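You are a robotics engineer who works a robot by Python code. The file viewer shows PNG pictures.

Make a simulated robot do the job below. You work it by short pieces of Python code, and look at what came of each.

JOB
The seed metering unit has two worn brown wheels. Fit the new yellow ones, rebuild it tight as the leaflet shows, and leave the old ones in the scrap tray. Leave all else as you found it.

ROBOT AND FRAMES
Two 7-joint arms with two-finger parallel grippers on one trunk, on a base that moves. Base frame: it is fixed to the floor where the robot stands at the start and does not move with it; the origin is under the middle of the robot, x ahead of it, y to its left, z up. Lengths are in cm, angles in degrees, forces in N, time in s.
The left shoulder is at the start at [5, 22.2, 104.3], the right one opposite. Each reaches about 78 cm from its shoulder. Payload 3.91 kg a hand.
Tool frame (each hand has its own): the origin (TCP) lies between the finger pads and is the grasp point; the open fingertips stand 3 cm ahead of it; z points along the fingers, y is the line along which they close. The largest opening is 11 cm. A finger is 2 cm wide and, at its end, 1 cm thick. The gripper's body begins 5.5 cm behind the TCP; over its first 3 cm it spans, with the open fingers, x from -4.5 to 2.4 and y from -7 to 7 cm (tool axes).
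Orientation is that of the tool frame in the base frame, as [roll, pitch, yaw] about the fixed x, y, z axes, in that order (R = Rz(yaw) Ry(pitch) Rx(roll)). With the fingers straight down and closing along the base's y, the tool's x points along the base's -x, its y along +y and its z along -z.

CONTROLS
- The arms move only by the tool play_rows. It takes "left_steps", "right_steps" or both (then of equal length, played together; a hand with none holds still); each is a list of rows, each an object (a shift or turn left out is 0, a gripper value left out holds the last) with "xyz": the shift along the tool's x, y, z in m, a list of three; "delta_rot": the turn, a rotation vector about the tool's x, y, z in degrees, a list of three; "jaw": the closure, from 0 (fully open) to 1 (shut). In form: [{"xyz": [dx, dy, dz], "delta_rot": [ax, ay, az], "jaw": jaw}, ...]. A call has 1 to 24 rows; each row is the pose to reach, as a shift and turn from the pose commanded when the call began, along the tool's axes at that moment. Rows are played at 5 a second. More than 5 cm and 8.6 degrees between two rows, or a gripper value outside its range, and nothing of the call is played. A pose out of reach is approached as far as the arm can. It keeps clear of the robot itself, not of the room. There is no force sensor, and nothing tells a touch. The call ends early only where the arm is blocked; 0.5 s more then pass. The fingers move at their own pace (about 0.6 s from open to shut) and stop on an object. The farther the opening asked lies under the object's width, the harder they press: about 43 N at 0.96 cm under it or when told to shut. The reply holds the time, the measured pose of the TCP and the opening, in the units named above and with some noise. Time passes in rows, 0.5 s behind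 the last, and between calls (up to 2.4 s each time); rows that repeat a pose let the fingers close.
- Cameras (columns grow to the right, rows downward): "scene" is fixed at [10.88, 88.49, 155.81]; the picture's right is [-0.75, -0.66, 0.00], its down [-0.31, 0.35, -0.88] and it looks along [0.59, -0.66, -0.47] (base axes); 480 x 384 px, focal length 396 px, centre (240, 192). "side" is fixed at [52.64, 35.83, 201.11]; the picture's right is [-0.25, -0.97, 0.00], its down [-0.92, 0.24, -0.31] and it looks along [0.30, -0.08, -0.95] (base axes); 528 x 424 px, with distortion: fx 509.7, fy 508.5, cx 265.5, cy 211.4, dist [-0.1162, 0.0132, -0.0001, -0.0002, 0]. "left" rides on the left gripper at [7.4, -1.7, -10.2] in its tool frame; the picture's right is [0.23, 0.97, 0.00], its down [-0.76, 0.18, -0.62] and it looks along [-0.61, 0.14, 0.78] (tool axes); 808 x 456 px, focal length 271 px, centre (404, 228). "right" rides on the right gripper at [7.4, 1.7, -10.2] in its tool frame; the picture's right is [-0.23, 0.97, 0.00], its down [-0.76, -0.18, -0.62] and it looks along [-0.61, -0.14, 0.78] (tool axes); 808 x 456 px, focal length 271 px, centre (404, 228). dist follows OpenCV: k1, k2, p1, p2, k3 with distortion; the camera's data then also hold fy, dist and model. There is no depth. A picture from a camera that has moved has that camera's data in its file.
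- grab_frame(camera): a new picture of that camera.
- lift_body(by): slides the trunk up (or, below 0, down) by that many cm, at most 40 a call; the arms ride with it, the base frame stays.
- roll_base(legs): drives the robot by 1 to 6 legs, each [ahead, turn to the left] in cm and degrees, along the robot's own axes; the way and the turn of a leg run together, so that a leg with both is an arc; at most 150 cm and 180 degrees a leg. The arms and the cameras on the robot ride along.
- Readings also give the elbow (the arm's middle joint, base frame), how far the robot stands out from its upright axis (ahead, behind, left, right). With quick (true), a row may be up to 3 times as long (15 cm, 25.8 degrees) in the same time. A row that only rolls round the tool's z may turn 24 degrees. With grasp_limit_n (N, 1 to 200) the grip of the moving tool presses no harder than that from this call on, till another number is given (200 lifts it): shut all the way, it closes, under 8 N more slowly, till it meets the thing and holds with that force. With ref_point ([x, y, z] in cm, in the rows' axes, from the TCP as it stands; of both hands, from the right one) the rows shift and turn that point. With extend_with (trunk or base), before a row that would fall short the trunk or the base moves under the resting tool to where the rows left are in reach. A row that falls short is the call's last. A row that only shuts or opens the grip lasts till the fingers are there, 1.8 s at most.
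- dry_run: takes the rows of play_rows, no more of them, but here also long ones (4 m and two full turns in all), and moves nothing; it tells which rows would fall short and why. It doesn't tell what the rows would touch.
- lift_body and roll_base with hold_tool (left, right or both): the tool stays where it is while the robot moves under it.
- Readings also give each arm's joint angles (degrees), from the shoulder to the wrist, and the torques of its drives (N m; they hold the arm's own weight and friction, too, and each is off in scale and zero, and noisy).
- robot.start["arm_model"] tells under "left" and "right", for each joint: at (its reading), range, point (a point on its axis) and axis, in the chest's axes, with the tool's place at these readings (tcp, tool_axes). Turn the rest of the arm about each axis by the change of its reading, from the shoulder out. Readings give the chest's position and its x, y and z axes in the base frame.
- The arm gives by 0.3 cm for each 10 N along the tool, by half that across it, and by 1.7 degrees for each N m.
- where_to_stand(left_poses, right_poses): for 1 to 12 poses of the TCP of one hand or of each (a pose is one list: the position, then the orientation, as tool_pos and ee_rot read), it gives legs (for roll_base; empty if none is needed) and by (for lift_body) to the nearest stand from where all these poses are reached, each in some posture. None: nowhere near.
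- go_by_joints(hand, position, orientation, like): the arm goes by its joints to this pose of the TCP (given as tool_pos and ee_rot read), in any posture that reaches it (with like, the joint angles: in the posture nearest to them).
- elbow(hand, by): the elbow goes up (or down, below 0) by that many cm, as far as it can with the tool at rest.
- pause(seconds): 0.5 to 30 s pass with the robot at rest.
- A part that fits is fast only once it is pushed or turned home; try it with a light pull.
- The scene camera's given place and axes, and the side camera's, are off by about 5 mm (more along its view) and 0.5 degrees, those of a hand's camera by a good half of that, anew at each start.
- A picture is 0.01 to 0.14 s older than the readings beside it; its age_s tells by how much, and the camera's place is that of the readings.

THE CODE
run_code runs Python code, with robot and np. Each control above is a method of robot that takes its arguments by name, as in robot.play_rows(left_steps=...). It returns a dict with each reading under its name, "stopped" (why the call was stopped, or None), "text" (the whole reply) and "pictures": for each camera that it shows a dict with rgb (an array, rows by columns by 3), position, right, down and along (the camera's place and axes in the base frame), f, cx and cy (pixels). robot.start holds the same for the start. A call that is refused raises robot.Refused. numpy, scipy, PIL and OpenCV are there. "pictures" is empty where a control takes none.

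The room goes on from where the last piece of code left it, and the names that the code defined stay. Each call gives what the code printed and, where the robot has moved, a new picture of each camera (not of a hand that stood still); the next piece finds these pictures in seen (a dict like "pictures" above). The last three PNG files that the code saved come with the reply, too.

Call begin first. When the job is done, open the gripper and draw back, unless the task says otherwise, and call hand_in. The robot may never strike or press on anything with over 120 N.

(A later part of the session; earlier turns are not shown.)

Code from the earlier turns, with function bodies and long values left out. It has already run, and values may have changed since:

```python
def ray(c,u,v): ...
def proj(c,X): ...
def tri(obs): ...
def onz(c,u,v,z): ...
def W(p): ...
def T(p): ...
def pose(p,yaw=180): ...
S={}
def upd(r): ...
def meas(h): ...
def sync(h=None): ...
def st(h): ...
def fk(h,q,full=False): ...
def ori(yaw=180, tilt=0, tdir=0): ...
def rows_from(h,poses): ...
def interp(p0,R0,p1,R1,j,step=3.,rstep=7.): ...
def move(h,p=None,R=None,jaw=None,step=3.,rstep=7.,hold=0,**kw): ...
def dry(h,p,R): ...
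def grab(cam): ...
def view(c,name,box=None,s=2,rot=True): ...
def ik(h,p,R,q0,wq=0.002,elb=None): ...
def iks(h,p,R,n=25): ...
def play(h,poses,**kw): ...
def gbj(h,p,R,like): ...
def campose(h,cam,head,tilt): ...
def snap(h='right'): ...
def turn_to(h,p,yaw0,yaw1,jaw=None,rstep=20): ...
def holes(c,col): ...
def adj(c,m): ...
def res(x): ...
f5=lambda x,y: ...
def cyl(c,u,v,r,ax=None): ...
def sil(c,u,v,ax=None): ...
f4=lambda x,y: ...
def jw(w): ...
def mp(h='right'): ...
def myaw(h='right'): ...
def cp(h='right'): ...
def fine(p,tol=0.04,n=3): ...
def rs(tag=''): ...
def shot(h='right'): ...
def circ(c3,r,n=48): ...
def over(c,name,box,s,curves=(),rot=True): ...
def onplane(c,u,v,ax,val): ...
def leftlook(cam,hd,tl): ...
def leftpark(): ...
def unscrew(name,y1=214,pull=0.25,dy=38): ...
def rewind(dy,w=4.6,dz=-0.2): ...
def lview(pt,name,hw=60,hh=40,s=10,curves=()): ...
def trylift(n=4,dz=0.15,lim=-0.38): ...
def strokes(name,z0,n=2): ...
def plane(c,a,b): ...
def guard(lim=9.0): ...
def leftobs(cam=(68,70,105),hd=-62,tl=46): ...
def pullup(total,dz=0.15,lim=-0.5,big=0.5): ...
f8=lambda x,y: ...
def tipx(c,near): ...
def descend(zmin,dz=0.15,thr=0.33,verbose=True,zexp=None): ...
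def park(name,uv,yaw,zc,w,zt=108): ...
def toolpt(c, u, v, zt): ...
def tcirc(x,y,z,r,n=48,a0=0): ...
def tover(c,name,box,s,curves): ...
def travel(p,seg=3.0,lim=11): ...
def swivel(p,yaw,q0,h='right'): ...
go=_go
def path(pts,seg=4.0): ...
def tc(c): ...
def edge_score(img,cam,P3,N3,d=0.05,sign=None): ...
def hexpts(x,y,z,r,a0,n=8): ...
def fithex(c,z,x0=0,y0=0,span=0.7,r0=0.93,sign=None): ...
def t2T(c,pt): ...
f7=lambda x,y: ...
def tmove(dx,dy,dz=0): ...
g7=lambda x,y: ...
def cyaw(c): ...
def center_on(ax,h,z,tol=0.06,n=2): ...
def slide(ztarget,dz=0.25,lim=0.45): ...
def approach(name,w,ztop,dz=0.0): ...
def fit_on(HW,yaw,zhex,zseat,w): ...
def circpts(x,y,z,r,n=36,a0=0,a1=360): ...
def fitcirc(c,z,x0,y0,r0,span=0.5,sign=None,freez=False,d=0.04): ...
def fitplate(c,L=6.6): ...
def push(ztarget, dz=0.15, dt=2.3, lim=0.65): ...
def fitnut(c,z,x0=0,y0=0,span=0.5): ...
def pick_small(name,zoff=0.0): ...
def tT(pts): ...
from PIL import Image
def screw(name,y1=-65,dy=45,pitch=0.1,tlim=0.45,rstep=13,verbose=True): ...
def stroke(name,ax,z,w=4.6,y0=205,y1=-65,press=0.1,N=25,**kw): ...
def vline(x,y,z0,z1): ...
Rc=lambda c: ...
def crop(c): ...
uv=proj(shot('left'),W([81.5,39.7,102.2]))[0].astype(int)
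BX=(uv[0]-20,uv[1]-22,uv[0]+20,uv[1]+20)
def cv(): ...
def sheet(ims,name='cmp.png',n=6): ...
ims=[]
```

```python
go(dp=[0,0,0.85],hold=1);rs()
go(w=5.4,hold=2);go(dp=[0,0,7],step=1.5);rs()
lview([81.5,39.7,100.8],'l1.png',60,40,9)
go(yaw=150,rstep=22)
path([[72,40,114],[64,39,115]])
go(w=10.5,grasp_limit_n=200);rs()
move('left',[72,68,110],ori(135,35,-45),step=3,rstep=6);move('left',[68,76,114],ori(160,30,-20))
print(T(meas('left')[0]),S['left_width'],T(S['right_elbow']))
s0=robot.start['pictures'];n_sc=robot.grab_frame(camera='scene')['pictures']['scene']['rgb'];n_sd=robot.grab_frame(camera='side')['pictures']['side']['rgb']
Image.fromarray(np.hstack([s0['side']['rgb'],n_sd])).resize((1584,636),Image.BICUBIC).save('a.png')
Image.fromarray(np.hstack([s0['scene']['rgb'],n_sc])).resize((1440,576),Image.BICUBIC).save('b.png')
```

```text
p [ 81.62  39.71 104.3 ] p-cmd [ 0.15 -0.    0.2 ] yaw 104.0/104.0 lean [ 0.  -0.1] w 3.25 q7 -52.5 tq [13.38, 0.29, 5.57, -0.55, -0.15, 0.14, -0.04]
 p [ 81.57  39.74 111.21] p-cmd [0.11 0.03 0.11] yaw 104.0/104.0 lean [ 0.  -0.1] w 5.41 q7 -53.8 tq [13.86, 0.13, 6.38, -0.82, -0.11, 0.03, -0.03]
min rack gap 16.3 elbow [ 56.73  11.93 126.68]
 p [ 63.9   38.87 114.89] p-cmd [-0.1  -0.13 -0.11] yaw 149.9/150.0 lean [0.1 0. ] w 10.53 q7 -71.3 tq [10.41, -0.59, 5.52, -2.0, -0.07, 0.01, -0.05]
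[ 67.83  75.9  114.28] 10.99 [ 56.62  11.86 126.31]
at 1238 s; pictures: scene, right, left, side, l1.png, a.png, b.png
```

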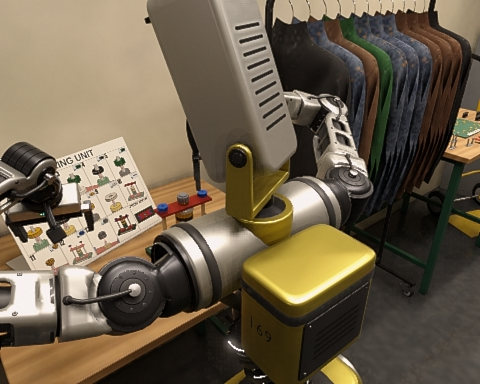

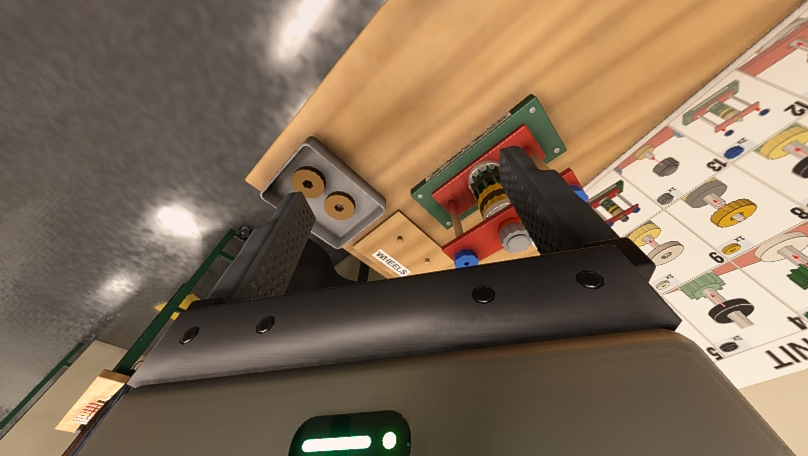

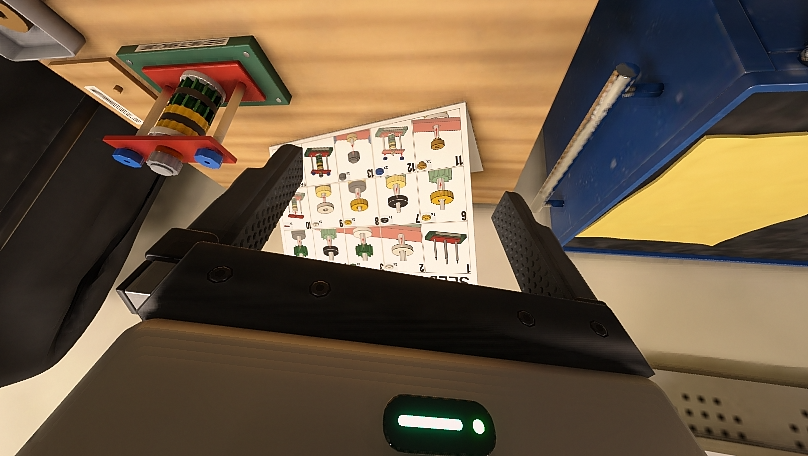

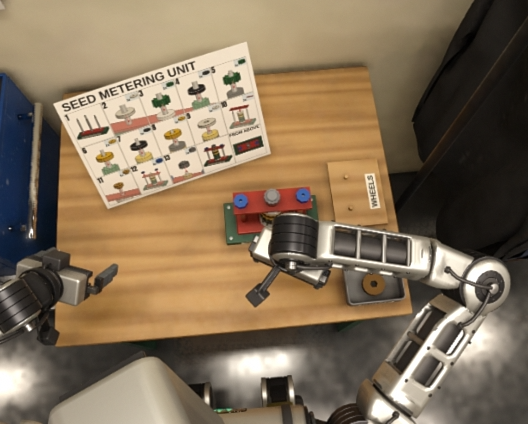

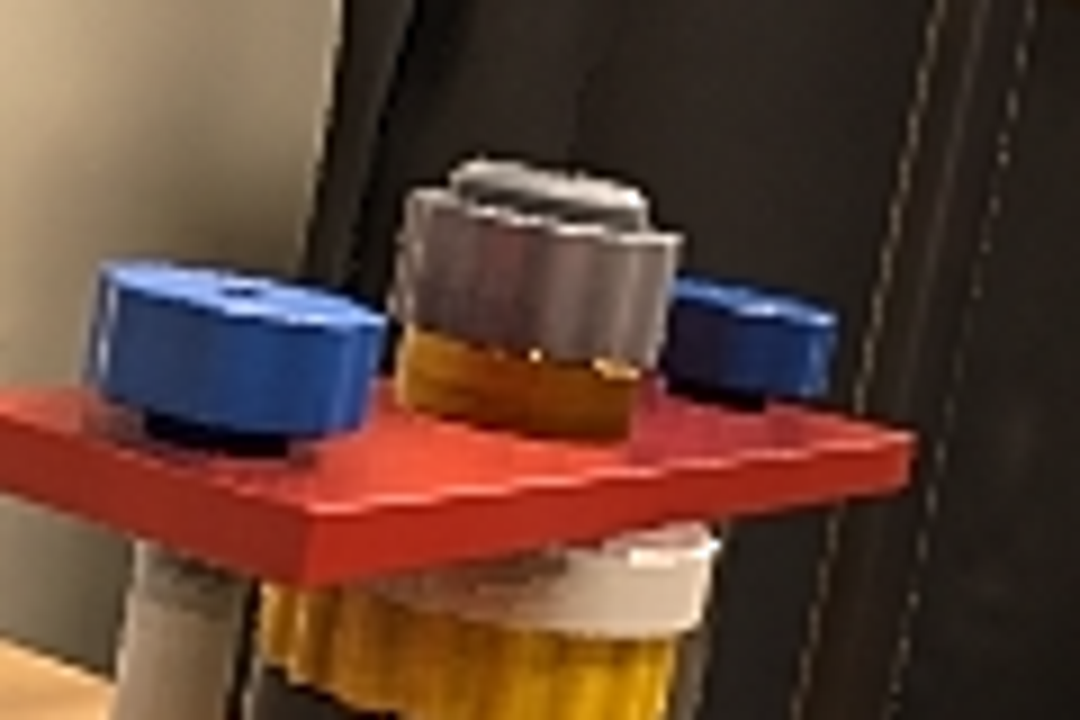

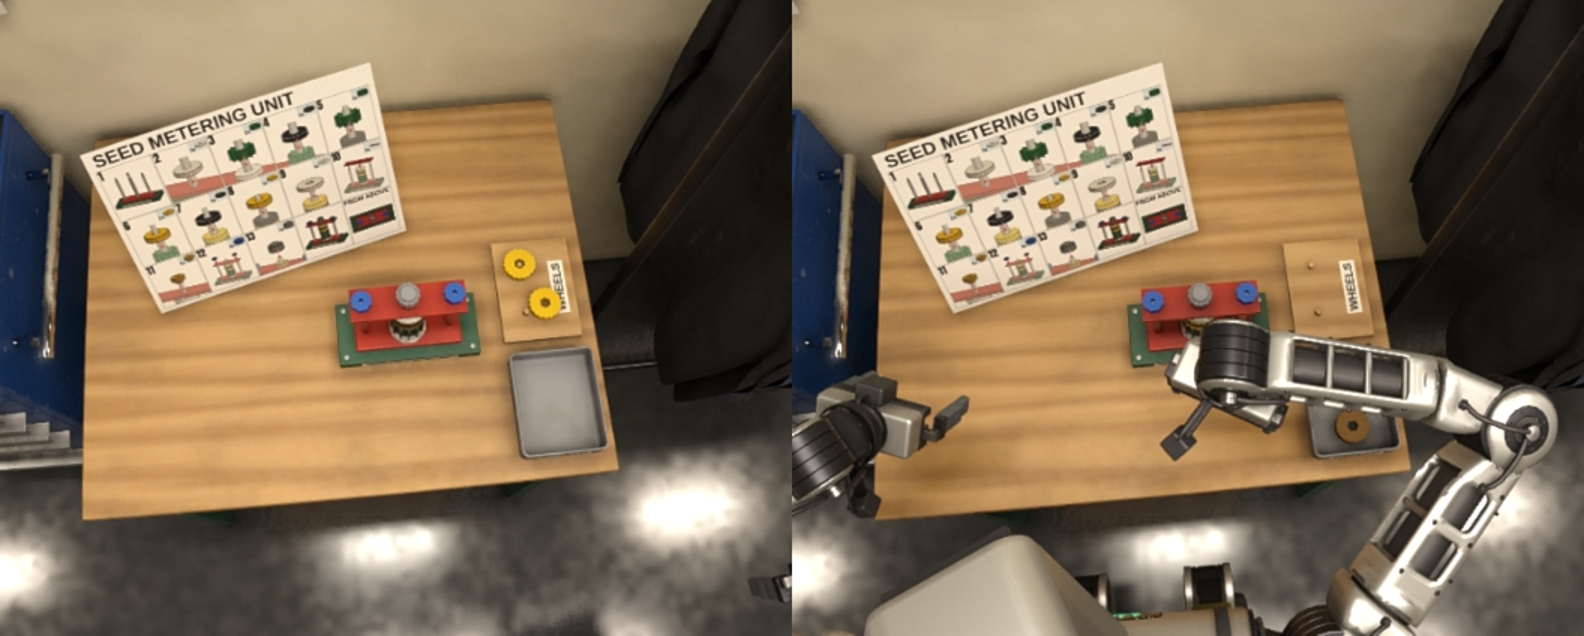

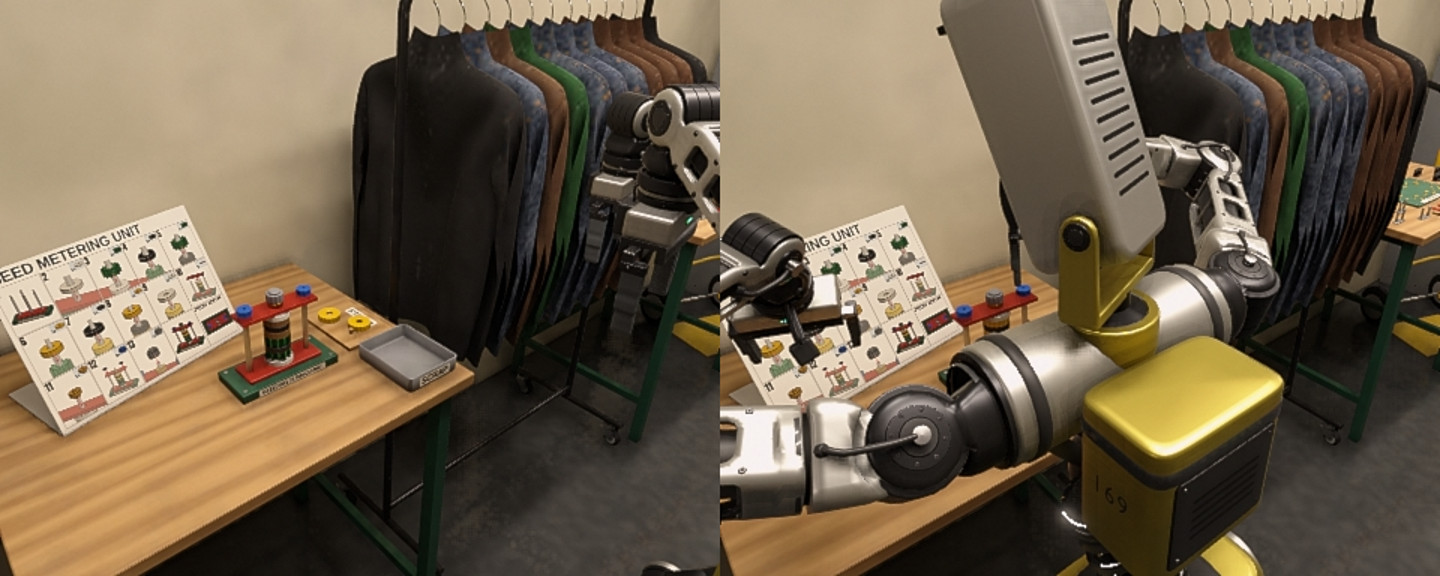

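Request:
hand_in()

```text
Handed in.
```

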